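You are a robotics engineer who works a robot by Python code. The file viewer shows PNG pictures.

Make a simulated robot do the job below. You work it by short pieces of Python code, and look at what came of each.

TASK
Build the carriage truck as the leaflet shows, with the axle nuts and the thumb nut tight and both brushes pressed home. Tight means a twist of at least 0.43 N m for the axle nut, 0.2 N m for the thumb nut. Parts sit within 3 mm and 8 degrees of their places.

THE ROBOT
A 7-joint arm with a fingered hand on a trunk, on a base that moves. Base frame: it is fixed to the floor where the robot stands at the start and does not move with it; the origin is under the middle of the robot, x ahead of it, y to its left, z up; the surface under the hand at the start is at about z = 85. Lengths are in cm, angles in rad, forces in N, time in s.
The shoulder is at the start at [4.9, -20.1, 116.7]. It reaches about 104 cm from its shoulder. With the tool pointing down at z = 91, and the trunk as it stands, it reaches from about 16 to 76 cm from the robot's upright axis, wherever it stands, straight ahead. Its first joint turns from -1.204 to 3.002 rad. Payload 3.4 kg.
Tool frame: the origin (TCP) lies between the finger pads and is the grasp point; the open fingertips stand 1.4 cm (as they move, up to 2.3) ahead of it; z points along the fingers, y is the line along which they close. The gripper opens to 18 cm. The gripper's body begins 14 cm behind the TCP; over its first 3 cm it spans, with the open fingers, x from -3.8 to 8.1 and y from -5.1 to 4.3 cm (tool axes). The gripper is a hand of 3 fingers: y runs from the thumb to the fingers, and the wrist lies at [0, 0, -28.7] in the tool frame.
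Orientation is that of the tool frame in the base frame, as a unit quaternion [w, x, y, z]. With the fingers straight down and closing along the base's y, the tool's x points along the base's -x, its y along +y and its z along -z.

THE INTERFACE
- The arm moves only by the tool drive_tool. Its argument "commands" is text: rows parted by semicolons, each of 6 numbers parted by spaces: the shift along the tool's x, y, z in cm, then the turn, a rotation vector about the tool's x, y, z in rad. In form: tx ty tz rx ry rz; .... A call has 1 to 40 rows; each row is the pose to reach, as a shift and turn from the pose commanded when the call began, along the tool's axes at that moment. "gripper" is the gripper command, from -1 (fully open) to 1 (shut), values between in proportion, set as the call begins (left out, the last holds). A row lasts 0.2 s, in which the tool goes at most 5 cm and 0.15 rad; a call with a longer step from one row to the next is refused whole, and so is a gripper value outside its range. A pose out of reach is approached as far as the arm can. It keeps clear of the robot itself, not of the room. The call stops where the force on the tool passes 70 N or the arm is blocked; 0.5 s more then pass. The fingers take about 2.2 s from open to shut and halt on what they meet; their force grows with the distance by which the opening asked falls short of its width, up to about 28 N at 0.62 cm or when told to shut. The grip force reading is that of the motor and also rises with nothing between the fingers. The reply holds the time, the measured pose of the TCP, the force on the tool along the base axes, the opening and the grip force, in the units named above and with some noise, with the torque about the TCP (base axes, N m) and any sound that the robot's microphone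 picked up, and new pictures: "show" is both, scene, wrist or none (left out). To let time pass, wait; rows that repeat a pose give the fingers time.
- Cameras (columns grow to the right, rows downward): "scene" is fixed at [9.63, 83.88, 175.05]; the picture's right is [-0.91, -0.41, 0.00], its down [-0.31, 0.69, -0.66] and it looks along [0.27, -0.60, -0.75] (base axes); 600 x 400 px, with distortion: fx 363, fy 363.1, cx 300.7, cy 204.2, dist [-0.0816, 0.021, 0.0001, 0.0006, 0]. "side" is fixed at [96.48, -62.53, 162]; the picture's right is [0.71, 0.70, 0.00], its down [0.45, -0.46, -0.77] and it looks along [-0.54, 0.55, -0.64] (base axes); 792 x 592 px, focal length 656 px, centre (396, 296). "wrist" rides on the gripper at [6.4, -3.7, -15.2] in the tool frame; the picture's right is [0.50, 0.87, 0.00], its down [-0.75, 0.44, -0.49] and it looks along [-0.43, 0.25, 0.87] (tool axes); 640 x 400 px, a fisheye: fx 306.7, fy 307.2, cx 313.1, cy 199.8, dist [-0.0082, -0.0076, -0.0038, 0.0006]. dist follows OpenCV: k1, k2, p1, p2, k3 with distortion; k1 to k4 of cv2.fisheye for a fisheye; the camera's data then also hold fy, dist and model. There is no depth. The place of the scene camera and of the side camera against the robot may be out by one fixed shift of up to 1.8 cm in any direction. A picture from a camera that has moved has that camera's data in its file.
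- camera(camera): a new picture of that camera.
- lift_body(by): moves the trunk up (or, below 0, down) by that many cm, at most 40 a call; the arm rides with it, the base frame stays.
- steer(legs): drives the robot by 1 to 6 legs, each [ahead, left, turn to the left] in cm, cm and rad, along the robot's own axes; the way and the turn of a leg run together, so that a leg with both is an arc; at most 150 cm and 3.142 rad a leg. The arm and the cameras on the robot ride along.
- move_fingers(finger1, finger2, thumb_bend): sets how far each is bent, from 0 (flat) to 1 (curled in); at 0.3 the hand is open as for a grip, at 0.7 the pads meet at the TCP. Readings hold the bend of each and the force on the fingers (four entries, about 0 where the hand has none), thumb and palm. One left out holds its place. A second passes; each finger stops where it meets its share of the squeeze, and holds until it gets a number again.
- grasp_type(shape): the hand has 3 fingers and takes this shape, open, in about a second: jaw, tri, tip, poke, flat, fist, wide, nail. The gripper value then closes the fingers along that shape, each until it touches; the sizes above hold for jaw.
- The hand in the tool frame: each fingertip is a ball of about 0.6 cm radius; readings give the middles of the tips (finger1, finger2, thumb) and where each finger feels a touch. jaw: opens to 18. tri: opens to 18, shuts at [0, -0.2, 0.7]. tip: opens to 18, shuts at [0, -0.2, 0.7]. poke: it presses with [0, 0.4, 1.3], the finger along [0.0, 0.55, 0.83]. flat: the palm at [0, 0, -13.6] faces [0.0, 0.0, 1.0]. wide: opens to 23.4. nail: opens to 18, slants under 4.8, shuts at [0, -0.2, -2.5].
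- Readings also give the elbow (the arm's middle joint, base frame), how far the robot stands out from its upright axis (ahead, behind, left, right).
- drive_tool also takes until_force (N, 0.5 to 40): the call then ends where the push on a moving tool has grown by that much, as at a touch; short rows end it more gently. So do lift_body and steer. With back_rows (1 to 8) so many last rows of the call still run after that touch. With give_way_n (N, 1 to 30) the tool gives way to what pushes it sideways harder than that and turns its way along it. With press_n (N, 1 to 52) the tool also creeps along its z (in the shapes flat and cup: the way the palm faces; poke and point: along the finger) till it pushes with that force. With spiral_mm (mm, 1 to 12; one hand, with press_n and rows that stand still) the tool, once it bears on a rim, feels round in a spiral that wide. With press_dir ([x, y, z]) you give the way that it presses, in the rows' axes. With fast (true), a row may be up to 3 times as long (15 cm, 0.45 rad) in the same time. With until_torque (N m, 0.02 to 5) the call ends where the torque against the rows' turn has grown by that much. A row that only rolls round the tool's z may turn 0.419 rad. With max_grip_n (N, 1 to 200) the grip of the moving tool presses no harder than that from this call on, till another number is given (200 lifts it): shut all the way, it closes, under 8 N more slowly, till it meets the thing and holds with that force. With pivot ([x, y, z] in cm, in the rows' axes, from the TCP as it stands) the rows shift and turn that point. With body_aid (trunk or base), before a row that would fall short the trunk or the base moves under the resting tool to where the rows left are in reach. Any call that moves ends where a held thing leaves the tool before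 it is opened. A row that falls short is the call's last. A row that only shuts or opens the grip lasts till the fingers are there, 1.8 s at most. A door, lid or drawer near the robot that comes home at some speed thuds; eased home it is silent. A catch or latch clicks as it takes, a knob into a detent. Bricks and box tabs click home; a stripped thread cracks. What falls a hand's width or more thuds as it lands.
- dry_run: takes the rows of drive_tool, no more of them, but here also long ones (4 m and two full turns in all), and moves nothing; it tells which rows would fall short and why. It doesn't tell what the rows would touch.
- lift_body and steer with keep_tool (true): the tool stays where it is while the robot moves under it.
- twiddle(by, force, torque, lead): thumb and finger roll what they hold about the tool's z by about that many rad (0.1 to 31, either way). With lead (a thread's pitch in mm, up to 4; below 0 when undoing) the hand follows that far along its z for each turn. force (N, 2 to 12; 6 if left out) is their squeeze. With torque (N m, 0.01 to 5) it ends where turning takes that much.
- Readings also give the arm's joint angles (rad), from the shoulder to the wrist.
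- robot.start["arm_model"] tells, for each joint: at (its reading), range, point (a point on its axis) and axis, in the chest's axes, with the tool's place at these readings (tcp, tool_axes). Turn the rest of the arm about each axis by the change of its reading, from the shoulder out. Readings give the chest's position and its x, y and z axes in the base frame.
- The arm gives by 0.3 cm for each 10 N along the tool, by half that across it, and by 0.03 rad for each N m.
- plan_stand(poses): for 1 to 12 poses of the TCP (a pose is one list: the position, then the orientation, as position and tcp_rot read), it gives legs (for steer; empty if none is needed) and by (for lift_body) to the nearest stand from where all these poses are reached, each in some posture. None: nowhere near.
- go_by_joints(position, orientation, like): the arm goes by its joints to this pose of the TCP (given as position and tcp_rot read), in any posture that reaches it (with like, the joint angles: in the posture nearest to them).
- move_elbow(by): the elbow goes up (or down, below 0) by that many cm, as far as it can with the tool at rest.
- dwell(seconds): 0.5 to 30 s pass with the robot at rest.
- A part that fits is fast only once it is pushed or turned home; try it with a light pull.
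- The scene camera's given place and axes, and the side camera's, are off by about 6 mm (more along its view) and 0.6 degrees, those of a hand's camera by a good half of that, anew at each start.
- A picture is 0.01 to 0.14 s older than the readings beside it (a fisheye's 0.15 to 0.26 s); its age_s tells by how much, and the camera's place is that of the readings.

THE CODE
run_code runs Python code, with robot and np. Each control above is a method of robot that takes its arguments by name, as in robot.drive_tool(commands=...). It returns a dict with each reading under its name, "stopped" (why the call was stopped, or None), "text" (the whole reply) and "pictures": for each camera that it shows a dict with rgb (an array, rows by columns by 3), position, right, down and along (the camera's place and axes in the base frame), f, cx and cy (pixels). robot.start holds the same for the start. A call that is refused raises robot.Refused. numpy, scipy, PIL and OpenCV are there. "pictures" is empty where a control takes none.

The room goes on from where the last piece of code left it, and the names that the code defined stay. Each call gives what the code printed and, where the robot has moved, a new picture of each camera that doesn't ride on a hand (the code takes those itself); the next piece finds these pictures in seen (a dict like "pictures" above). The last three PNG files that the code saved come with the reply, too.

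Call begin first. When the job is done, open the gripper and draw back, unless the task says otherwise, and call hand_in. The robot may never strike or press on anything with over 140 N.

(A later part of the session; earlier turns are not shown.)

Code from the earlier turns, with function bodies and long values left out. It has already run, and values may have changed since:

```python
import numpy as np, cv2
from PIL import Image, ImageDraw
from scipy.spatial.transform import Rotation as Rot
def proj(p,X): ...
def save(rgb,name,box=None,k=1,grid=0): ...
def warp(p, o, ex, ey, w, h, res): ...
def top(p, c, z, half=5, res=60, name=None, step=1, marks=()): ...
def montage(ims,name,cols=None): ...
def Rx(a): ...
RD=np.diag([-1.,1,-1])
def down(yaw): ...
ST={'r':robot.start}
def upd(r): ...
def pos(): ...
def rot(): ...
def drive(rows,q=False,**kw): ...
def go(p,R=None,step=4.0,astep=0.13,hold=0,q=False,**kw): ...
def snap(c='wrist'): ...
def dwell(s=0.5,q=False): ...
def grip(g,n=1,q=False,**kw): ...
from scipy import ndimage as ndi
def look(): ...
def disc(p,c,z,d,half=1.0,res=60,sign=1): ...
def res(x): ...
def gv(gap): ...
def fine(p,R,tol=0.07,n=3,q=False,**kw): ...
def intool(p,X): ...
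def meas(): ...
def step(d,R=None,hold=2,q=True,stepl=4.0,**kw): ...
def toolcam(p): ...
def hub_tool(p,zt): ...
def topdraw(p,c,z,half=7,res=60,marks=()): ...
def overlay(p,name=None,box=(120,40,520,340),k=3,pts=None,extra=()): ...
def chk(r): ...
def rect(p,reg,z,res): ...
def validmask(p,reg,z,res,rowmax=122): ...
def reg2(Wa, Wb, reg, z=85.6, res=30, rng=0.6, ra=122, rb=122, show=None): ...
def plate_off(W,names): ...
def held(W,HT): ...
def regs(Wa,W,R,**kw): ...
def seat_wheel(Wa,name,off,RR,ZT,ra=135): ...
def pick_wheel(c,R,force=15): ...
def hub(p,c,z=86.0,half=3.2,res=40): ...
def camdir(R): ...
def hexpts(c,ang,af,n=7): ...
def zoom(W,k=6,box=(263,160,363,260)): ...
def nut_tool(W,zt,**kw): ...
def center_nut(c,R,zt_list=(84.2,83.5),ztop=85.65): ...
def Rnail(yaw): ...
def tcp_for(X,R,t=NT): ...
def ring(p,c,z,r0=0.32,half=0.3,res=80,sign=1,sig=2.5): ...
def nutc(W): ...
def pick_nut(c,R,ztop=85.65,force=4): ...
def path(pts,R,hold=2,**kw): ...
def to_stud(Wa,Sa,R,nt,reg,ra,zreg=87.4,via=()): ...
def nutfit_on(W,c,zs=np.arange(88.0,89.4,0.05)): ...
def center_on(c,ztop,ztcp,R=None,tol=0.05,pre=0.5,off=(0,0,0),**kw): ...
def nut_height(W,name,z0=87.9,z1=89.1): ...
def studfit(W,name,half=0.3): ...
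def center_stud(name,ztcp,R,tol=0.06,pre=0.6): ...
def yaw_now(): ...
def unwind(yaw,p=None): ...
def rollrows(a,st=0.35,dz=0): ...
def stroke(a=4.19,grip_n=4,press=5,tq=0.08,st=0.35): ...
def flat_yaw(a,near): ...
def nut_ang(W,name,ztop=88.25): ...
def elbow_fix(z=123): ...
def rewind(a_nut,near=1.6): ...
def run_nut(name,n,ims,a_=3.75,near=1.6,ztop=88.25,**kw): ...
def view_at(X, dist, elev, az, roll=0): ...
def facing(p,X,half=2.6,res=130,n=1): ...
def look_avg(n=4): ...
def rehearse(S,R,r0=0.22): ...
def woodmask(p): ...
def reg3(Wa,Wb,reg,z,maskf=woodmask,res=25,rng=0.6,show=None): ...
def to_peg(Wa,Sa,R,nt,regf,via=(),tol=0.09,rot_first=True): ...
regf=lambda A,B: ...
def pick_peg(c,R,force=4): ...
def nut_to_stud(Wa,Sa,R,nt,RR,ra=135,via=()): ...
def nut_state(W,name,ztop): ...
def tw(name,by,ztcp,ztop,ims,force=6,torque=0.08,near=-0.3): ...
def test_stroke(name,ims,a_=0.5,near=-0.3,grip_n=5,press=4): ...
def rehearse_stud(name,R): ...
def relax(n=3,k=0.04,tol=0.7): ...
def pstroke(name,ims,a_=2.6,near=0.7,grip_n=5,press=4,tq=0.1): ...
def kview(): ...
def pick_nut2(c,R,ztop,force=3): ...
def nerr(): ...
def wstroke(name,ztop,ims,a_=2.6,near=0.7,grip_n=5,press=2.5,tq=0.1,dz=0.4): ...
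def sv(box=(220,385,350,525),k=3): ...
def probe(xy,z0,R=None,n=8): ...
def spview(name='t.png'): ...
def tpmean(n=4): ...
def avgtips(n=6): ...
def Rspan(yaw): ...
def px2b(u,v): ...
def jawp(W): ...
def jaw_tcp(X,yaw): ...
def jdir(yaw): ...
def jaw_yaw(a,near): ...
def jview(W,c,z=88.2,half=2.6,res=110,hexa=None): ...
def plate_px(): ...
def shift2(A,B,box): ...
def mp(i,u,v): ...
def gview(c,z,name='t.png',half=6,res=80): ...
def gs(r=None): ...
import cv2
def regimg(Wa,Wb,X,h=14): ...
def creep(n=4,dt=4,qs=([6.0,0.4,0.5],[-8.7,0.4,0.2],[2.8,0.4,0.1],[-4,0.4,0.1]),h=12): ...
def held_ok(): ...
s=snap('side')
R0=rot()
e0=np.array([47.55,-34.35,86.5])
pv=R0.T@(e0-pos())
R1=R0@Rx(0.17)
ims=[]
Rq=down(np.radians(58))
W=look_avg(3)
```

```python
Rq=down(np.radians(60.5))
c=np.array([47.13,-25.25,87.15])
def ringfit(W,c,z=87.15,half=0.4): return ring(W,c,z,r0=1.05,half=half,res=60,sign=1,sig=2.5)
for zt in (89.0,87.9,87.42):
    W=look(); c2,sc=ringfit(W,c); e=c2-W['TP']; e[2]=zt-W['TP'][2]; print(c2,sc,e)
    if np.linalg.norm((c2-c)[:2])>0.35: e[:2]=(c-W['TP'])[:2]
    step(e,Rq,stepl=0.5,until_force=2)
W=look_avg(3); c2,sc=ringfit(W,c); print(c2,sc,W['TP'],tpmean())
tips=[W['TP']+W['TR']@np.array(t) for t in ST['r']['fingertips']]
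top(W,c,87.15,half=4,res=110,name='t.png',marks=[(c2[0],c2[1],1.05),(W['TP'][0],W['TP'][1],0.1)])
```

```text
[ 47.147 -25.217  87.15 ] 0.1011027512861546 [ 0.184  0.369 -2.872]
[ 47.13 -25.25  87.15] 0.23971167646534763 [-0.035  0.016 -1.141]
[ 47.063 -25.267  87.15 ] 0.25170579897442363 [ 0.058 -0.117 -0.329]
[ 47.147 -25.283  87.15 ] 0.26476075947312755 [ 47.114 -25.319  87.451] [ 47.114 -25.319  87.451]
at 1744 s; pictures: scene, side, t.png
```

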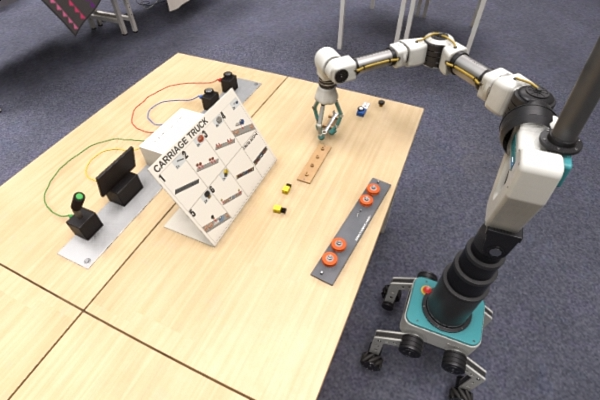

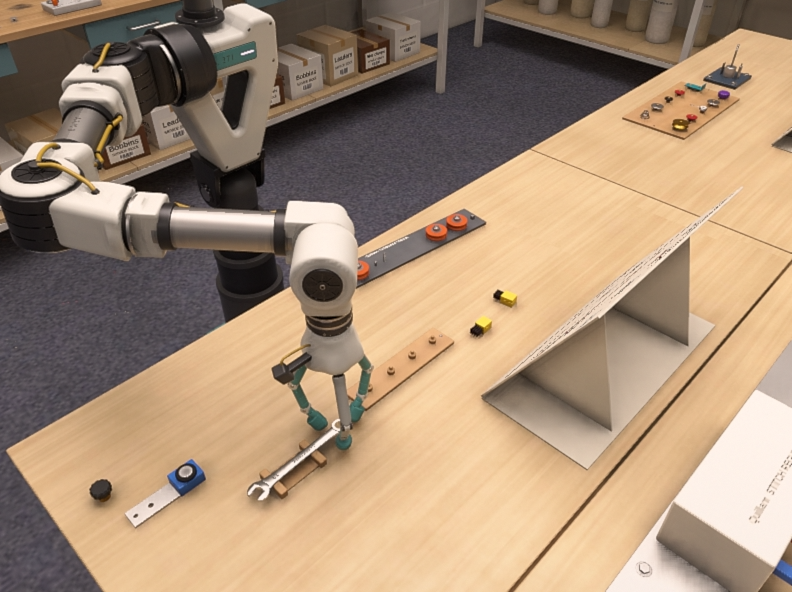

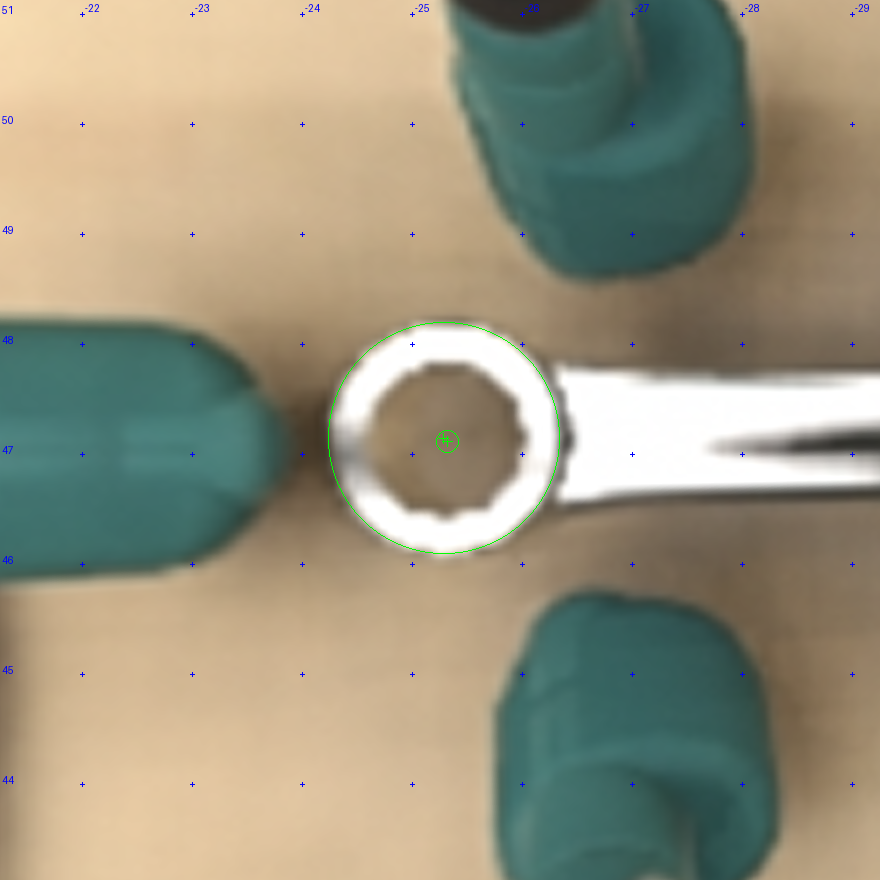

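```python
def savg(n=3,cam='side'):
    s=snap(cam); a=s['rgb'].astype(float)
    for i in range(n-1): a+=snap(cam)['rgb']
    s['rgb']=(a/n).astype(np.uint8); return s
def crop(s,box,k): return Image.fromarray(s['rgb']).crop(box).resize(((box[2]-box[0])*k,(box[3]-box[1])*k),Image.BICUBIC)
r=drive([np.zeros(6)]*6,gripper=1,max_grip_n=7); gs()
r=drive([np.zeros(6)]*6,gripper=1,max_grip_n=16); gs()
Sref=savg(); Wref=look_avg(3); pref=Wref['TP']; print(pref, dwell(1,q=True)['mean force'])
ims=[crop(Sref,(235,400,365,510),4)]
for i in range(2):
    r=step([0,0,0.5],stepl=0.1,q=False); gs(); s=savg(); ims.append(crop(s,(235,400,365,510),4))
    print('jaw px',shift2(Sref['rgb'].astype(float).mean(2),s['rgb'].astype(float).mean(2),(243,478,271,504)),'expected',proj(s,np.array([47.25,-40.5,86.7])+pos()-pref)[0]-proj(s,[47.25,-40.5,86.7])[0])
montage(ims,'m.png')
W=look_avg(3); montage([zoom(Wref,3,(213,0,413,260)),zoom(W,3,(213,0,413,260))],'m2.png')
```

```text
t 1746.3 p [47.14, -25.32, 87.44] z [ 0.003 -0.001 -1.   ] yaw 1.062 F [0.5, 0.2, -0.3] T [0.01, 0.03, 0.05] gap 2.09 gf 7.1 ff [5.1, 5.1, 0.2, 0.1, 6.4, 0.1] stop None
  tips [[1.15, 0.62, 0.65], [-1.22, 0.81, 0.6], [0.01, -1.55, 0.61]] ff [5.1, 5.1, 6.4] touch [[0.73, 0.36, 0.68], [-1.02, 0.43, 0.65], [-0.03, -1.26, 0.6]] [0.67, 0.67, 0.65]
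t 1747.6 p [47.13, -25.32, 87.43] z [ 0.003 -0.001 -1.   ] yaw 1.061 F [-0.3, 0.5, 0.2] T [0.01, 0.02, 0.03] gap 2.13 gf 16.3 ff [11.9, 14.7, 0.0, 0.0, 16.3, 0.0] stop None
  tips [[0.93, 0.49, 0.58], [-1.39, 0.68, 0.6], [0.01, -1.54, 0.56]] ff [11.9, 14.7, 16.3] touch [[0.6, 0.35, 0.61], [-1.13, 0.45, 0.54], [-0.17, -1.2, 0.62]] [0.69, 0.67, 0.65]
[ 47.117 -25.314  87.422] [0.14, 0.07, 0.2]
t 1750.1 p [47.2, -25.44, 87.99] z [ 0.003 -0.001 -1.   ] yaw 1.061 F [-0.3, -0.3, -0.6] T [0.04, 0.02, -0.03] gap 2.1 gf 16.3 ff [10.8, 16.0, 0.0, 0.0, 17.9, 0.1] stop None
  tips [[0.83, 0.47, 0.53], [-1.3, 0.66, 0.66], [0.02, -1.58, 0.59]] ff [10.8, 16.0, 17.9] touch [[0.52, 0.39, 0.6], [-1.02, 0.41, 0.56], [-0.04, -1.35, 0.59]] [0.69, 0.67, 0.65]
jaw px [-1.74 -2.52] expected [-1.047 -1.516]
t 1751.7 p [47.22, -25.25, 88.34] z [ 0.004  0.    -1.   ] yaw 1.061 F [-0.3, -0.2, -0.2] T [0.12, -0.01, 0.01] gap 2.18 gf 16.2 ff [10.0, 15.7, 0.1, 0.0, 17.8, 0.0] stop None
  tips [[0.89, 0.47, 0.56], [-1.3, 0.66, 0.66], [0.02, -1.58, 0.59]] ff [10.0, 15.7, 17.8] touch [[0.61, 0.38, 0.56], [-1.11, 0.29, 0.57], [-0.08, -1.3, 0.55]] [0.69, 0.67, 0.64]
jaw px [-0.36 -1.87] expected [-0.156 -3.862]
at 1752 s; pictures: scene, side, m.png, m2.png
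```

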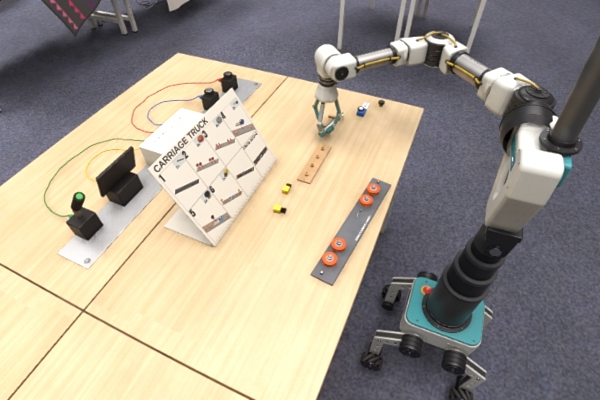

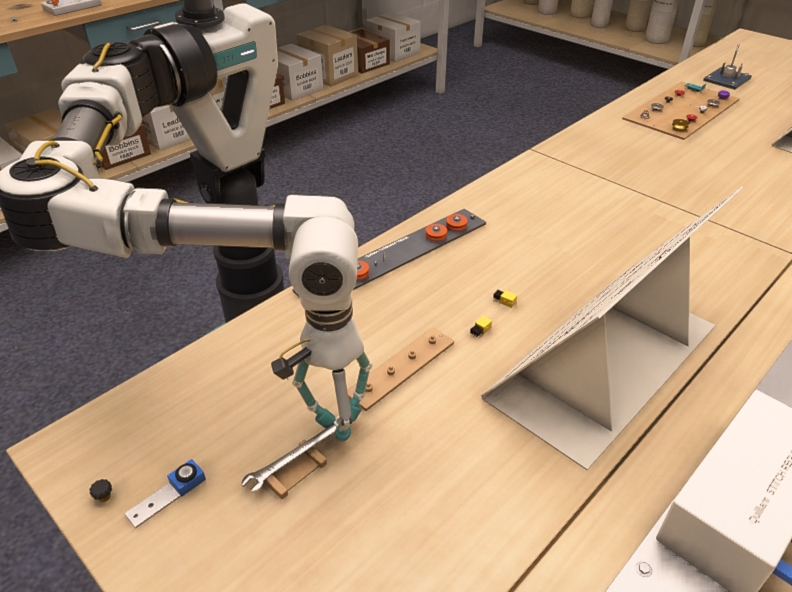

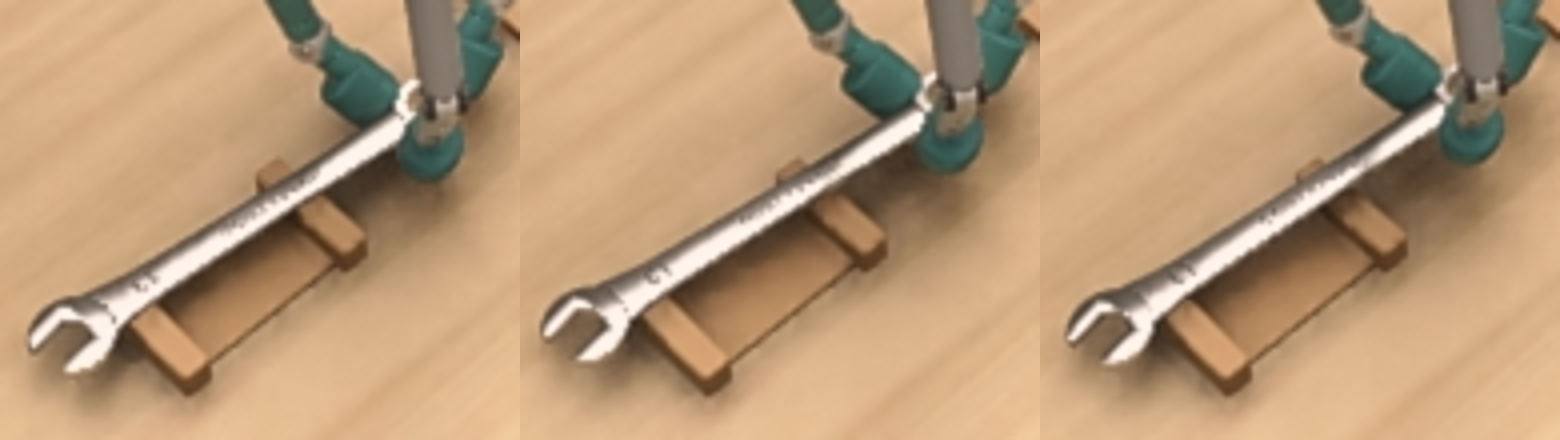

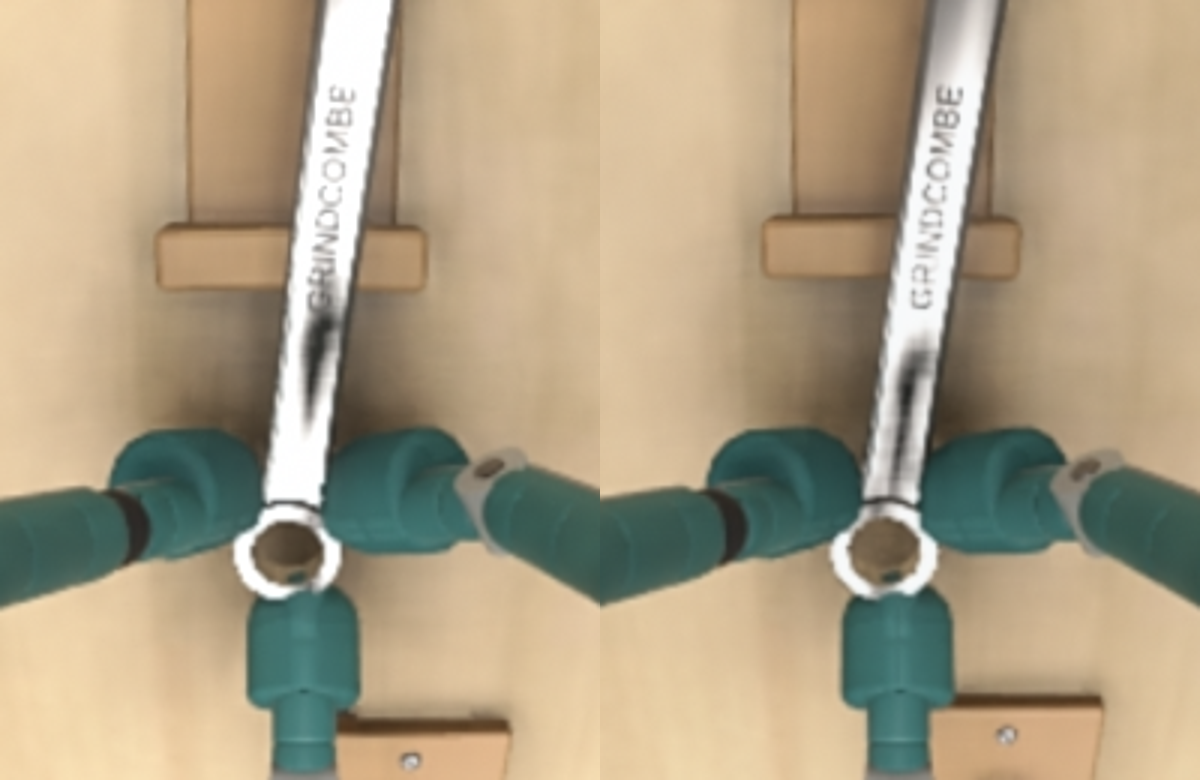

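```python
def span_pose(W,c0=None,a0=None,show=None):
    # flipped tool frame: returns ring centre (flipped frame) and shank angle
    T=toolcam(W); c0=np.array([0.2,-0.25]) if c0 is None else c0; a0=np.radians(203) if a0 is None else a0
    c,sc=ring(T,c0,-0.27,r0=0.70,half=0.35,res=60,sign=-1,sig=2.5)
    u=np.array([np.cos(a0),np.sin(a0),0]); v=np.array([-u[1],u[0],0]); res=50
    I=warp(T,np.array([c0[0],c0[1],-0.6])+u*2.2-v*1.6,u,v,6.3,3.2,res).astype(np.float32).mean(2)  # cols along u, rows along v
    G=np.abs(ndi.gaussian_filter(np.log(I+30),(1.5,3),order=(1,0)))
    S=np.arange(I.shape[1])/res+2.2; best=(-1,)
    w=np.interp(S,[2.2,5,8.5],[0.54,0.56,0.62])
    cols=np.arange(I.shape[1])
    for o in np.arange(-0.5,0.5,0.01):
        for da in np.radians(np.arange(-6,6,0.1)):
            m=o+(S-5.35)*np.tan(da)
            sc2=sum(np.sqrt(G[np.clip(np.rint((m+k*w+1.6)*res).astype(int),0,G.shape[0]-1),cols[:]]).mean() for k in (-1,1))
            if sc2>best[0]: best=(sc2,o,da)
    _,o,da=best; P=np.array([c0[0],c0[1],0])+u*5.35+v*o
    a_line=a0+da; a_ring=np.arctan2(P[1]-c[1],P[0]-c[0])%(2*np.pi)
    if show:
        im=top(T,(np.array([c0[0],c0[1],0])+u*3.5),-0.5,half=6,res=70,marks=[(c[0],c[1],0.7)]+[(*(P+np.array([np.cos(a_line),np.sin(a_line),0])*t)[:2],0.56) for t in (-3,0,3)]); im.save(show)
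    return c,P,a_line,a_ring
W=look_avg(3); o=span_pose(W,show='t.png'); print(o[:2],np.degrees(o[2:]))
o=span_pose(Wref); print('ref',o[:2],np.degrees(o[2:]))
S1_=savg(); p1=pos()
for i in range(2):
    step([1.0,0,0.3],stepl=1.0,hold=0); step([-2,0,0],stepl=2,hold=0); step([1.0,0,-0.3],stepl=1,hold=1); gs()
    W=look_avg(3); o=span_pose(W); print(o[:2],np.degrees(o[2:]))
r=dwell(8); gs(); W=look_avg(3); o=span_pose(W); print(o[:2],np.degrees(o[2:]))
s=savg(); print('jaw px',shift2(S1_['rgb'].astype(float).mean(2),s['rgb'].astype(float).mean(2),(238,470,266,496)),'expected',proj(s,np.array([46,-40.5,87.7])+pos()-p1)[0]-proj(s,[46,-40.5,87.7])[0])
```

```text
(array([ 0.35, -0.25, -0.27]), array([-4.717, -2.359,  0.   ])) [202.4   202.597]
ref (array([ 0.35 , -0.167, -0.27 ]), array([-4.713, -2.368,  0.   ])) [203.    203.499]
  tips [[0.91, 0.42, 0.72], [-1.3, 0.66, 0.66], [0.02, -1.58, 0.59]] ff [8.3, 16.4, 17.7] touch [[0.62, 0.26, 0.58], [-1.11, 0.32, 0.62], [-0.06, -1.31, 0.67]] [0.69, 0.67, 0.64]
(array([ 0.317, -0.267, -0.27 ]), array([-4.686, -2.432,  0.   ])) [203.1   203.411]
  tips [[0.9, 0.47, 0.63], [-1.3, 0.66, 0.66], [0.02, -1.58, 0.59]] ff [7.6, 16.9, 18.1] touch [[0.6, 0.3, 0.56], [-1.14, 0.31, 0.64], [-0.07, -1.27, 0.59]] [0.69, 0.67, 0.64]
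(array([ 0.35 , -0.283, -0.27 ]), array([-4.69 , -2.423,  0.   ])) [202.8   203.007]
t 1766.3 p [47.12, -25.3, 88.53] z [-0.003 -0.002 -1.   ] yaw 1.063 F [0.1, -0.1, -0.5] T [0.03, 0.01, 0.02] gap 2.13 gf 15.9 ff [7.5, 17.3, 0.0, 0.1, 18.8, 0.0] stop None
  tips [[0.9, 0.47, 0.63], [-1.33, 0.52, 0.6], [0.02, -1.58, 0.59]] ff [7.5, 17.3, 18.8] touch [[0.62, 0.3, 0.59], [-1.06, 0.26, 0.61], [-0.05, -1.36, 0.58]] [0.69, 0.67, 0.64]
(array([ 0.367, -0.267, -0.27 ]), array([-4.686, -2.432,  0.   ])) [202.5   203.204]
jaw px [0.2  1.43] expected [-0.977 -1.066]
at 1766 s; pictures: scene, side, t.png
```

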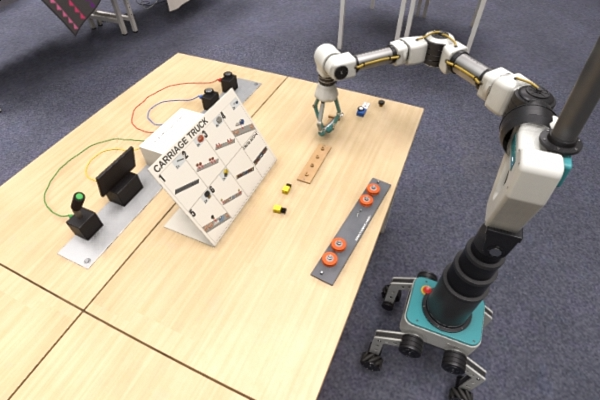

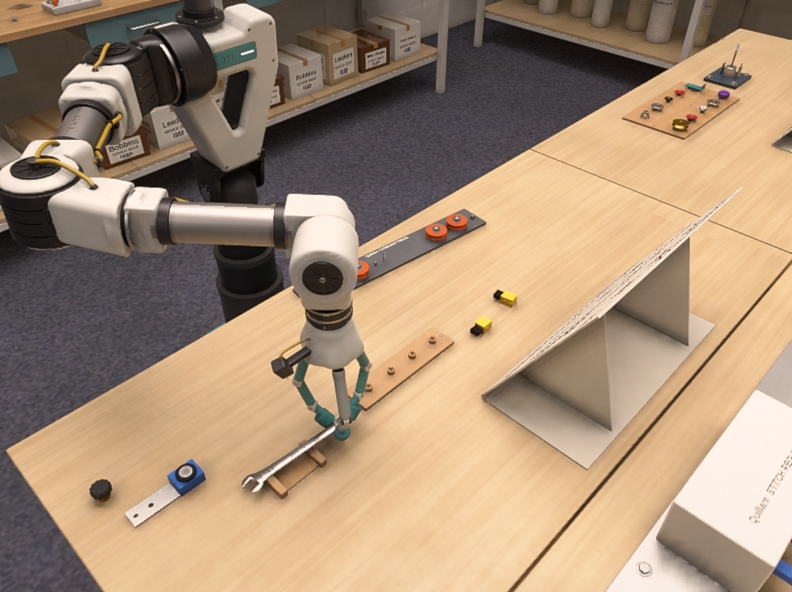

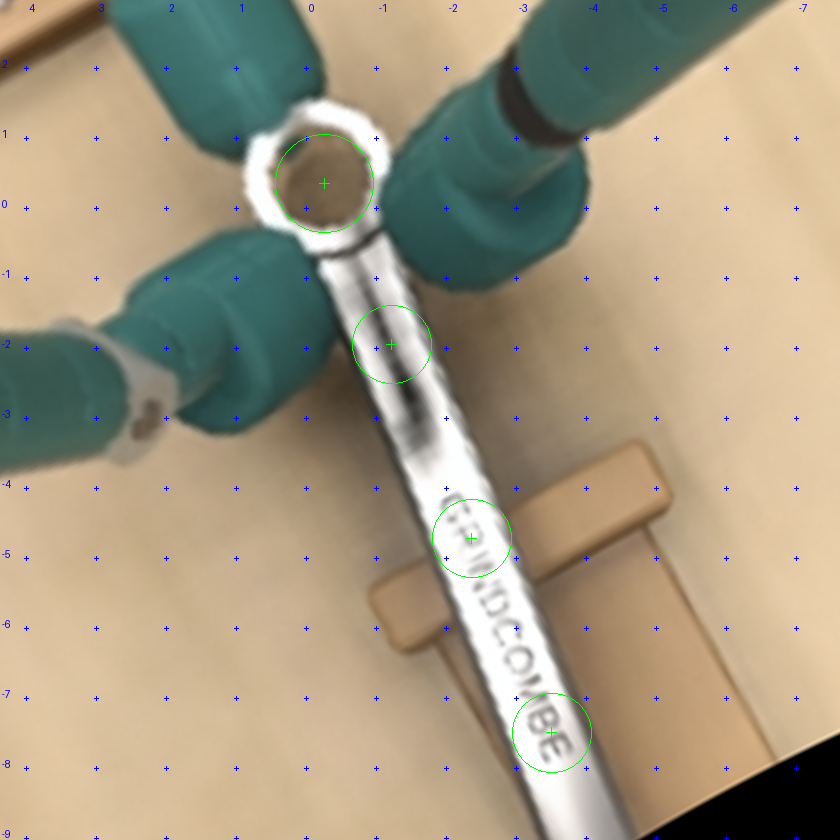

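```python
r=step([0,0,87.42-tpmean(1)[2]],stepl=0.12,until_force=3,q=False)
grip(0.62,q=True,max_grip_n=7.9)
def centre_ring(zt=87.40,n=3):
    for it in range(n):
        W=look_avg(2); c,sc=ring(W,W['TP'],87.15,r0=1.05,half=0.6,res=60,sign=1,sig=2.5); cf=RD@intool(W,c)
        o=span_pose(W,c0=cf[:2],a0=np.radians(206)); da=o[3]-np.radians(210)
        e=c-W['TP']; e[2]=zt-W['TP'][2]; print('ring',c,round(sc,2),e,'angle',np.degrees(o[2:]))
        if np.linalg.norm(e)<0.07 and abs(da)<0.02: break
        step(e*0.9,down(yaw_now()+da),stepl=0.1,until_force=3)
    return W,c
W,c=centre_ring()
r=drive([np.zeros(6)]*8,gripper=1,max_grip_n=7.9); gs()
Sref=savg(); Wref=look_avg(3); pref=Wref['TP']; o=span_pose(Wref,c0=np.array([0,0.]),a0=np.radians(208)); print(pref,o[:2],np.degrees(o[2:]))
ims=[crop(Sref,(235,400,365,510),4)]
r=step([0,0,1.0],stepl=0.1,q=False); gs(); S1_=savg(); ims.append(crop(S1_,(235,400,365,510),4)); p1=pos()
W=look_avg(3); o=span_pose(W,c0=np.array([0,0.]),a0=np.radians(208)); print(o[:2],np.degrees(o[2:]))
for i in range(3):
    dwell(4,q=True); gs(); s=savg(); print('jaw px',shift2(S1_['rgb'].astype(float).mean(2),s['rgb'].astype(float).mean(2),(238,470,272,500)))
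ims.append(crop(s,(235,400,365,510),4)); montage(ims,'m.png')
W=look_avg(3); o=span_pose(W,c0=np.array([0,0.]),a0=np.radians(208),show='t.png'); print(o[:2],np.degrees(o[2:]))
```

```text
t 1769.4 p [47.12, -25.27, 87.35] z [-0.003 -0.002 -1.   ] yaw 1.063 F [0.7, 0.2, 0.6] T [-0.03, 0.04, 0.01] gap 2.09 gf 16.4 ff [7.6, 15.7, 0.0, 0.0, 18.1, 0.0] stop None
ring [ 47.632 -25.061  87.15 ] 0.26 [0.483 0.217 0.09 ] angle [200.3   201.094]
ring [ 47.629 -25.043  87.15 ] 0.25 [0.15  0.117 0.03 ] angle [209.2   209.511]
ring [ 47.706 -25.032  87.15 ] 0.25 [ 0.017 -0.017  0.04 ] angle [210.2   210.169]
t 1775.7 p [47.75, -25.05, 87.32] z [ 0.  0. -1.] yaw 0.893 F [-0.6, -0.4, -0.5] T [-0.02, 0.0, -0.02] gap 1.71 gf 5.5 ff [5.8, 4.2, 0.0, 0.0, 5.9, 0.0] stop None
  tips [[1.25, 0.71, 0.81], [-1.31, 0.77, 0.71], [-0.06, -1.43, 0.7]] ff [5.8, 4.2, 5.9] touch [[0.88, 0.56, 0.78], [-0.91, 0.6, 0.73], [0.0, -1.11, 0.7]] [0.66, 0.66, 0.66]
[ 47.692 -25.037  87.353] (array([ 0.033, -0.017, -0.27 ]), array([-4.606, -2.732,  0.   ])) [210.    210.341]
t 1778.2 p [47.59, -25.17, 88.39] z [ 0.002  0.001 -1.   ] yaw 0.893 F [0.0, -1.4, -1.0] T [0.01, 0.0, -0.02] gap 1.66 gf 5.7 ff [6.1, 4.7, 0.1, 0.1, 6.9, 0.0] stop None
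  tips [[1.25, 0.71, 0.81], [-1.27, 0.74, 0.69], [0.03, -1.54, 0.8]] ff [6.1, 4.7, 6.9] touch [[0.94, 0.29, 0.79], [-0.86, 0.52, 0.65], [-0.02, -1.12, 0.68]] [0.66, 0.67, 0.66]
(array([ 0.017, -0.083, -0.27 ]), array([-4.578, -2.785,  0.   ])) [210.4   210.458]
  tips [[1.25, 0.71, 0.81], [-1.27, 0.74, 0.69], [0.02, -1.52, 0.66]] ff [5.9, 4.2, 6.5] touch [[0.91, 0.52, 0.88], [-0.9, 0.49, 0.67], [0.05, -1.12, 0.67]] [0.66, 0.66, 0.66]
jaw px [0.1  0.01]
  tips [[1.25, 0.71, 0.81], [-1.27, 0.74, 0.69], [0.02, -1.52, 0.66]] ff [5.9, 4.0, 6.6] touch [[0.94, 0.63, 0.81], [-0.87, 0.47, 0.69], [-0.01, -1.14, 0.71]] [0.66, 0.66, 0.66]
jaw px [0.11 0.01]
  tips [[1.25, 0.71, 0.81], [-1.27, 0.74, 0.69], [0.02, -1.52, 0.66]] ff [5.9, 4.1, 6.4] touch [[0.94, 0.52, 0.85], [-0.88, 0.48, 0.71], [0.11, -1.07, 0.77]] [0.66, 0.66, 0.66]
jaw px [0.14 0.02]
(array([-0.   , -0.083, -0.27 ]), array([-4.583, -2.777,  0.   ])) [210.5   210.441]
at 1790 s; pictures: scene, side, m.png, t.png
```

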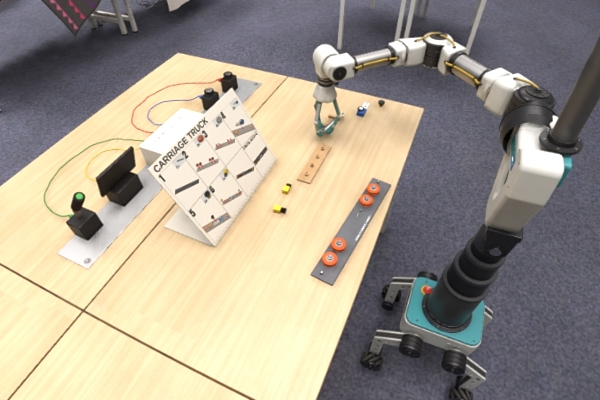

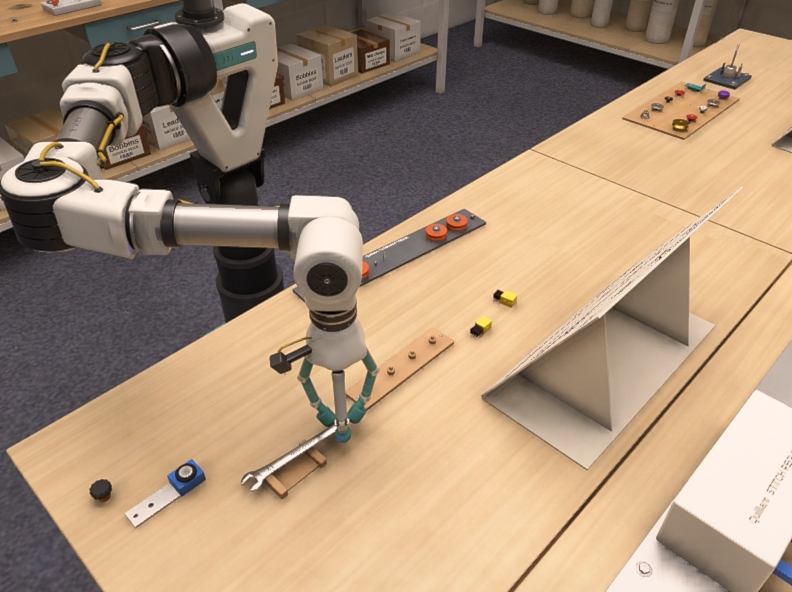

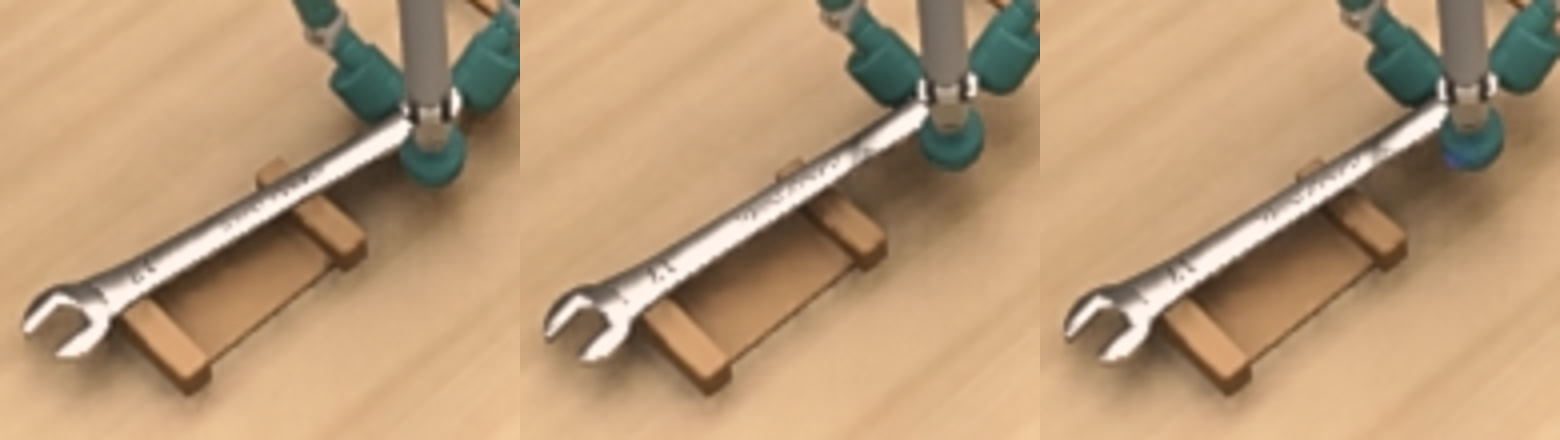

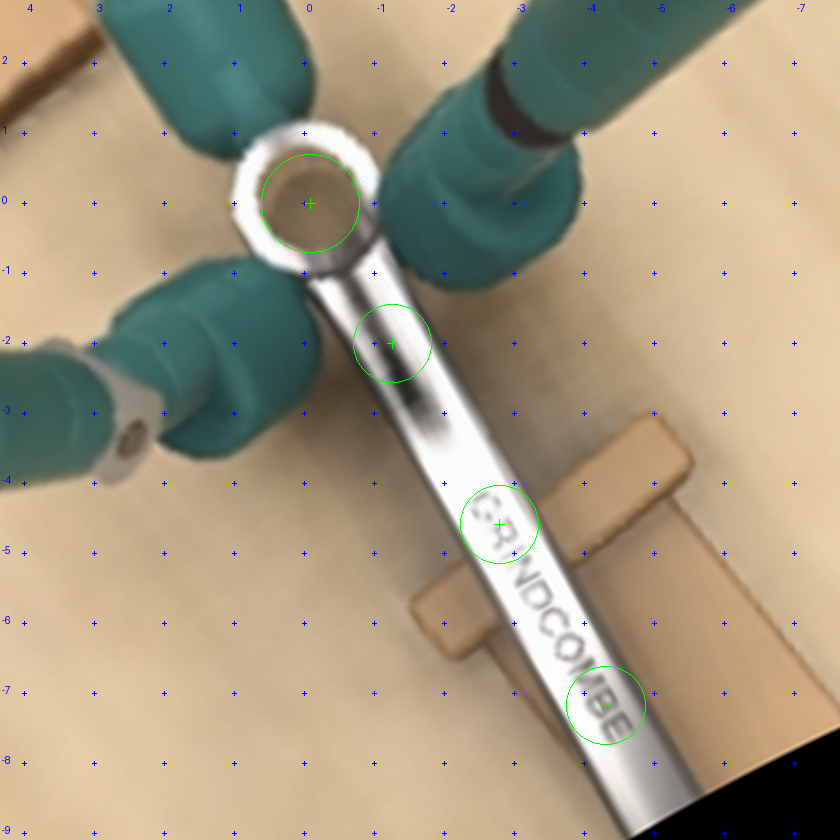

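```python
AX=np.array([0.5,0.866,0]); DS=np.array([0.866,-0.5,0])
def Rsp_(yaw,b,roll=0): return down(yaw)@Rot.from_rotvec(AX*b).as_matrix()@Rot.from_rotvec(DS*roll).as_matrix()
g=lambda s:s['rgb'].astype(float).mean(2)
yq=yaw_now(); p1=pos(); prev=savg(2); ims=[crop(prev,(235,400,365,510),3)]; acc=np.zeros(2)
for b in (0.04,0.08,0.12,0.16):
    go(p1,Rsp_(yq,b),astep=0.02,hold=2,q=True); s=savg(2); sh=shift2(g(prev),g(s),(238+int(acc[0]),470+int(acc[1]),266+int(acc[0]),496+int(acc[1]))); prev=s
    if sh is not None: acc+=sh
    gs(); print(b,sh,acc,ST['r']['wrist_torque']); ims.append(crop(s,(235,400,365,510),3))
print('px per cm up',proj(s,[45.3,-40,87.7])[0]-proj(s,[45.3,-40,86.7])[0])
montage(ims,'m.png',5)
W=look_avg(3); o=span_pose(W,c0=np.array([0,0.]),a0=np.radians(208),show='t.png'); print(o[:2],np.degrees(o[2:]))
```

```text
tips [[1.25, 0.71, 0.81], [-1.12, 0.72, 0.68], [0.02, -1.52, 0.66]] ff [7.9, 6.0, 8.8] touch [[1.0, 0.49, 0.8], [-0.84, 0.53, 0.64], [0.06, -1.16, 0.68]] [0.66, 0.67, 0.65]
0.04 [0.05 0.05] [0.05 0.05] [0.04, 0.02, -0.01]
  tips [[1.16, 0.72, 0.76], [-1.41, 0.73, 0.64], [0.02, -1.52, 0.66]] ff [5.5, 4.7, 6.1] touch [[0.89, 0.49, 0.69], [-1.02, 0.5, 0.78], [-0.17, -1.06, 0.65]] [0.67, 0.66, 0.66]
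0.08 [-0.03  0.05] [0.02 0.1 ] [0.07, -0.02, -0.01]
  tips [[1.18, 0.58, 0.79], [-1.39, 0.81, 0.72], [0.02, -1.52, 0.66]] ff [5.3, 5.4, 6.0] touch [[0.85, 0.4, 0.72], [-1.03, 0.58, 0.76], [-0.15, -1.14, 0.6]] [0.67, 0.66, 0.66]
0.12 None [0.02 0.1 ] [0.05, -0.05, 0.02]
  tips [[1.18, 0.58, 0.79], [-1.39, 0.81, 0.72], [0.02, -1.52, 0.66]] ff [5.1, 5.5, 5.9] touch [[0.78, 0.38, 0.66], [-1.01, 0.54, 0.82], [-0.06, -1.19, 0.72]] [0.67, 0.66, 0.66]
0.16 [ 0.16 -2.83] [ 0.18 -2.73] [0.03, -0.03, 0.0]
px per cm up [-1.137 -4.416]
(array([-0.333, -0.35 , -0.27 ]), array([-4.508, -2.918,  0.   ])) [209.8   211.597]
at 1795 s; pictures: scene, side, m.png, t.png
```

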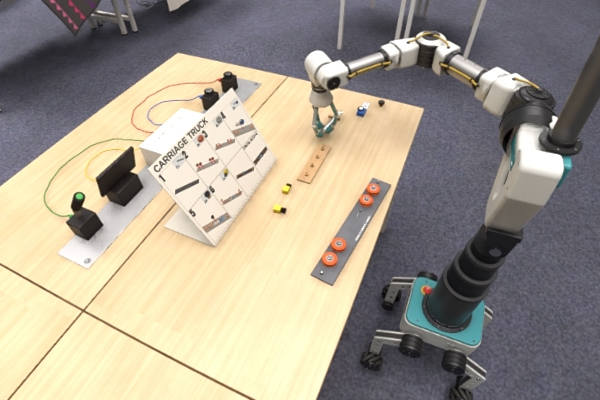

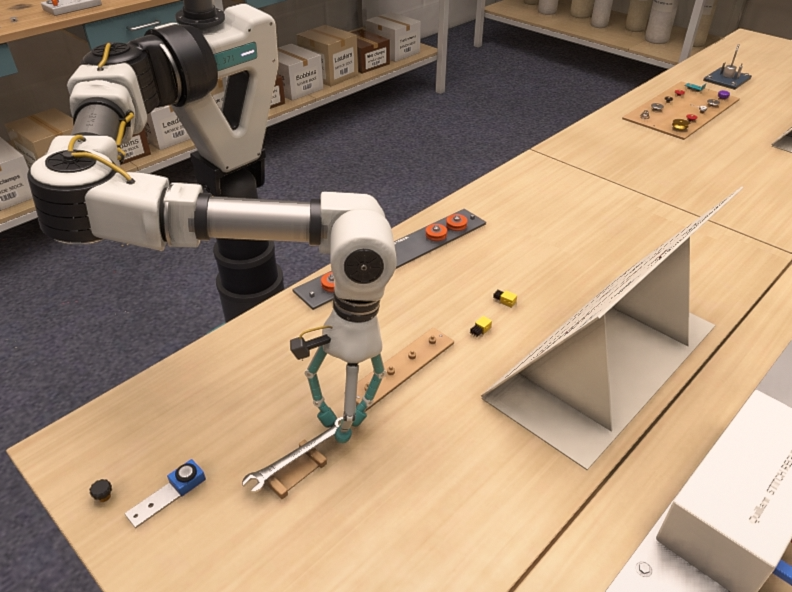

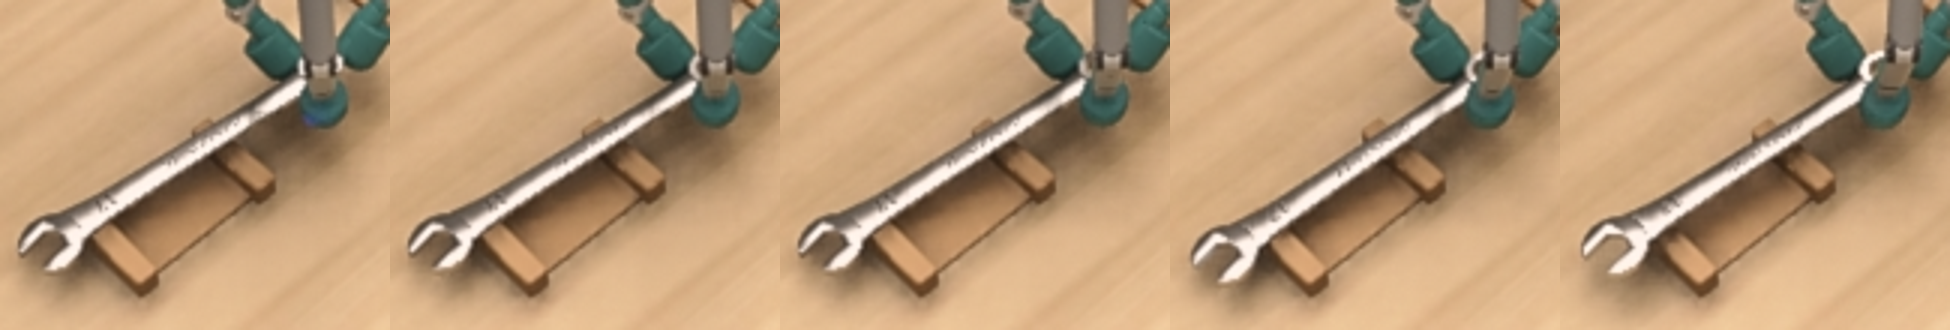

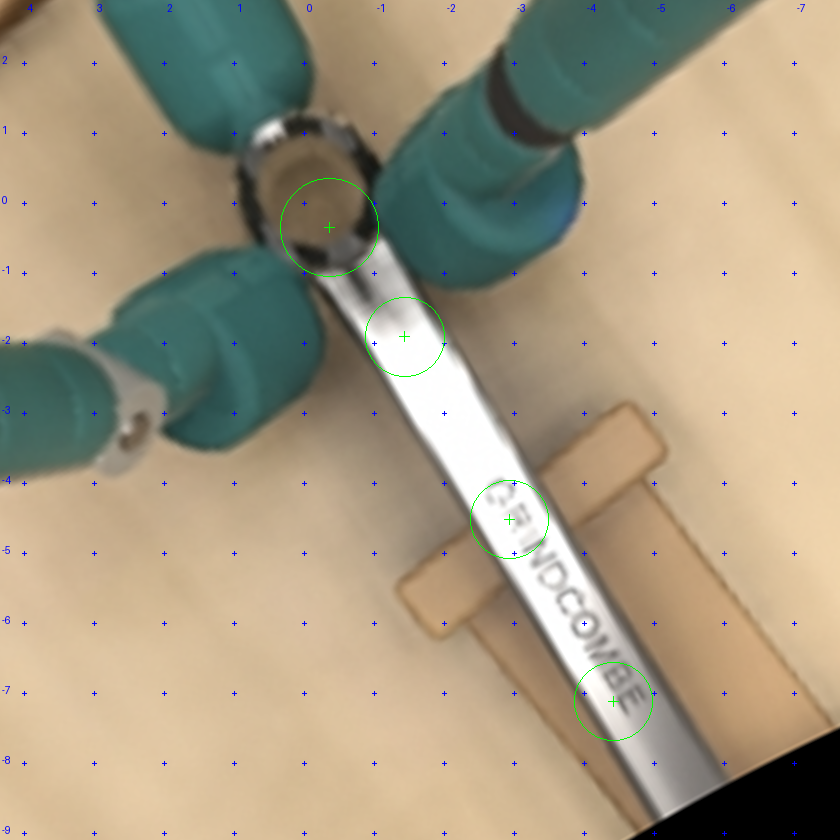

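```python
def jpx(s0,s1,box):
    a=g(s0)[box[1]:box[3],box[0]:box[2]].astype(np.float32); b=g(s1)[box[1]-10:box[3]+10,box[0]-10:box[2]+10].astype(np.float32)
    k=4; a=cv2.resize(a,None,fx=k,fy=k,interpolation=cv2.INTER_CUBIC); b=cv2.resize(b,None,fx=k,fy=k,interpolation=cv2.INTER_CUBIC)
    m=cv2.matchTemplate(b,a,cv2.TM_CCOEFF_NORMED); i,j=np.unravel_index(np.argmax(m),m.shape); return np.array([j/k-10,i/k-10]),round(float(m.max()),2)
box=(240,471,263,493)
s0=savg(2); p0=tpmean(1); R0=rot(); print(p0)
r=drive([np.zeros(6)]*5,gripper=1,max_grip_n=10); gs(); print(jpx(s0,savg(2),box))
for i in range(3):
    step([1.0,0,0.6],stepl=1.0,hold=0); step([-2,0,0],stepl=2,hold=0); go(p0,R0,hold=2,q=True); gs()
    s=savg(2); W=look_avg(2); o=span_pose(W,c0=np.array([0.1,0.]),a0=np.radians(210))
    print(jpx(s0,s,box),'hand px',(proj(s,W['TP']+W['TR']@(DS*15+[0,0,3.5]))[0]-proj(s,p0+R0@(DS*15+[0,0,3.5]))[0]).round(2),np.degrees(o[2]))
montage([crop(s0,(235,400,365,510),4),crop(s,(235,400,365,510),4),zoom(W,3,(240,90,380,237))],'m.png')
```

```text
[ 47.713 -25.149  88.295]
t 1795.8 p [47.79, -25.17, 88.36] z [-0.026 -0.163 -0.986] yaw 0.885 F [-0.6, 0.1, -1.4] T [0.09, 0.01, 0.01] gap 1.73 gf 7.8 ff [6.2, 7.1, 0.0, 0.0, 7.8, 0.0] stop None
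  tips [[1.18, 0.58, 0.79], [-1.33, 0.68, 0.6], [0.02, -1.52, 0.66]] ff [6.2, 7.1, 7.8] touch [[0.89, 0.37, 0.68], [-1.0, 0.59, 0.67], [-0.12, -1.25, 0.73]] [0.67, 0.66, 0.66]
(array([2.  , 3.75]), 0.94)
  tips [[1.28, 0.66, 0.78], [-1.23, 0.57, 0.61], [0.0, -1.43, 0.62]] ff [10.1, 7.5, 10.6] touch [[0.86, 0.4, 0.83], [-0.87, 0.63, 0.69], [0.02, -1.16, 0.74]] [0.67, 0.67, 0.66]
(array([10., 10.]), 0.27) hand px [0.63 0.64] 215.89999999999998
  tips [[1.07, 0.72, 0.74], [-1.39, 0.52, 0.62], [0.0, -1.43, 0.62]] ff [9.5, 7.9, 10.6] touch [[0.88, 0.41, 0.69], [-0.88, 0.59, 0.66], [0.09, -1.15, 0.76]] [0.67, 0.67, 0.66]
(array([10., 10.]), 0.33) hand px [-0.45 -1.48] 215.89999999999998
  tips [[1.02, 0.71, 0.72], [-1.35, 0.59, 0.74], [0.0, -1.43, 0.62]] ff [7.0, 5.3, 7.9] touch [[0.81, 0.4, 0.72], [-0.96, 0.65, 0.7], [0.0, -1.03, 0.72]] [0.67, 0.66, 0.66]
(array([ 8.75, 10.  ]), 0.6) hand px [-0.07 -0.99] 215.89999999999998
at 1804 s; pictures: scene, side, m.png
```

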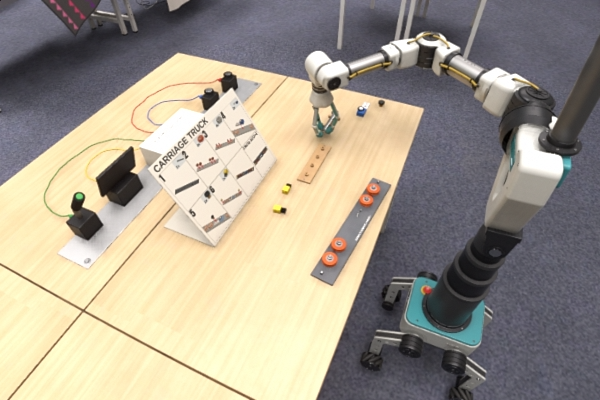

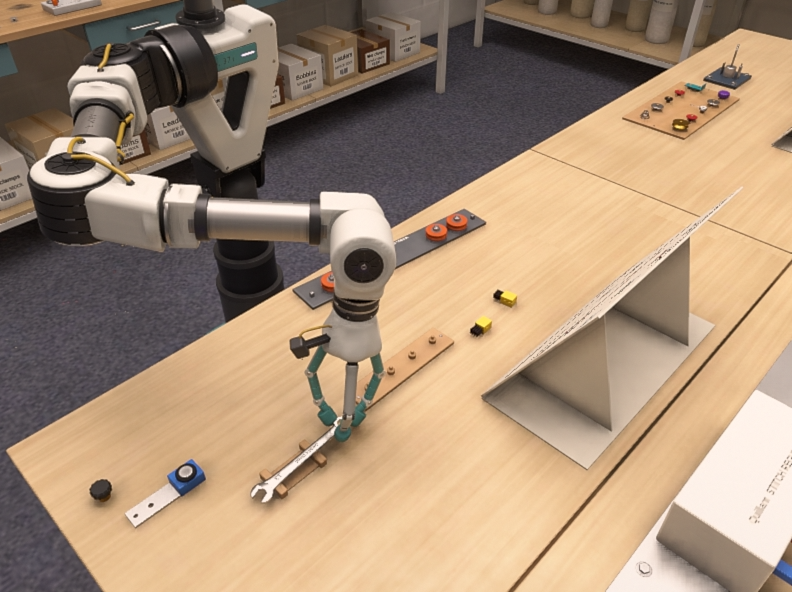

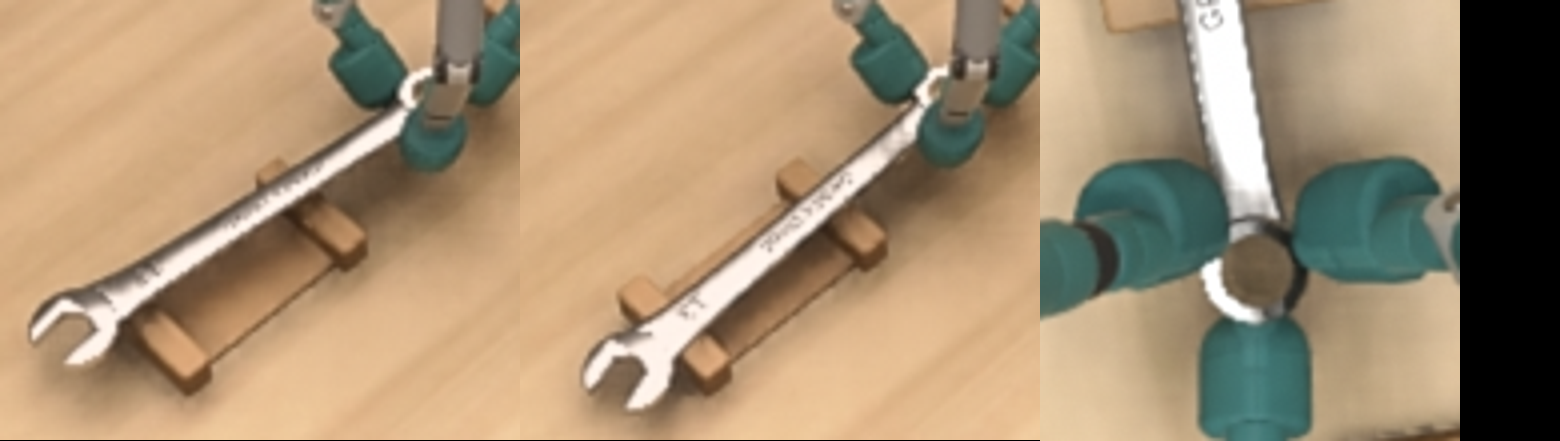

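```python
r=go([47.6,-25.2,87.9],down(yq),step=0.2,astep=0.02,hold=1,until_force=3); gs()
r=go([47.1,-26.95,87.75],down(yq),step=0.15,hold=1,until_force=3); gs()
r=step([0,0,87.36-tpmean(1)[2]],stepl=0.08,until_force=2,q=False)
grip(0.62,q=True); step([0,0,3.0],stepl=0.5)
go([46.6,-34.25,90.5],down(1.55),hold=2,q=True,step=2)
W=spview()
```

```text
t 1807.0 p [47.49, -25.15, 88.11] z [-0.002  0.004 -1.   ] yaw 0.893 F [0.0, -0.6, -0.7] T [-0.08, -0.03, -0.06] gap 1.68 gf 6.5 ff [8.0, 5.1, 0.1, 0.0, 8.3, 0.0] stop None
  tips [[0.99, 0.63, 0.74], [-1.29, 0.68, 0.77], [0.03, -1.37, 0.69]] ff [8.0, 5.1, 8.3] touch [[0.87, 0.36, 0.78], [-0.79, 0.58, 0.73], [-0.02, -1.07, 0.88]] [0.67, 0.66, 0.66]
t 1810.1 p [47.03, -26.95, 87.65] z [ 0.001 -0.006 -1.   ] yaw 0.898 F [-0.5, 1.2, 0.2] T [-0.03, 0.0, 0.03] gap 1.69 gf 7.5 ff [7.3, 4.9, 0.1, 0.1, 8.1, 0.0] stop None
  tips [[1.23, 0.58, 0.73], [-1.17, 0.75, 0.63], [0.03, -1.4, 0.69]] ff [7.3, 4.9, 8.1] touch [[0.95, 0.36, 0.76], [-0.82, 0.58, 0.61], [0.08, -1.06, 0.79]] [0.67, 0.67, 0.66]
t 1811.6 p [47.17, -26.98, 87.54] z [-0.    -0.004 -1.   ] yaw 0.896 F [-0.1, -0.3, 1.3] T [-0.05, -0.02, 0.0] gap 1.68 gf 8.0 ff [8.2, 6.4, 0.0, 0.1, 9.2, 0.0] stop stopped in row 5: the force on the tool changed by as much as was asked; the commanded pose now lies on the row's line, as far along as the tool got
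[[45.56, -36.23, 89.66], [45.55, -32.1, 89.65], [49.07, -34.28, 89.72]] [ 46.706 -34.191  90.366] [0.62, 0.62, 0.62]
at 1816 s; pictures: scene, side, t.png
```

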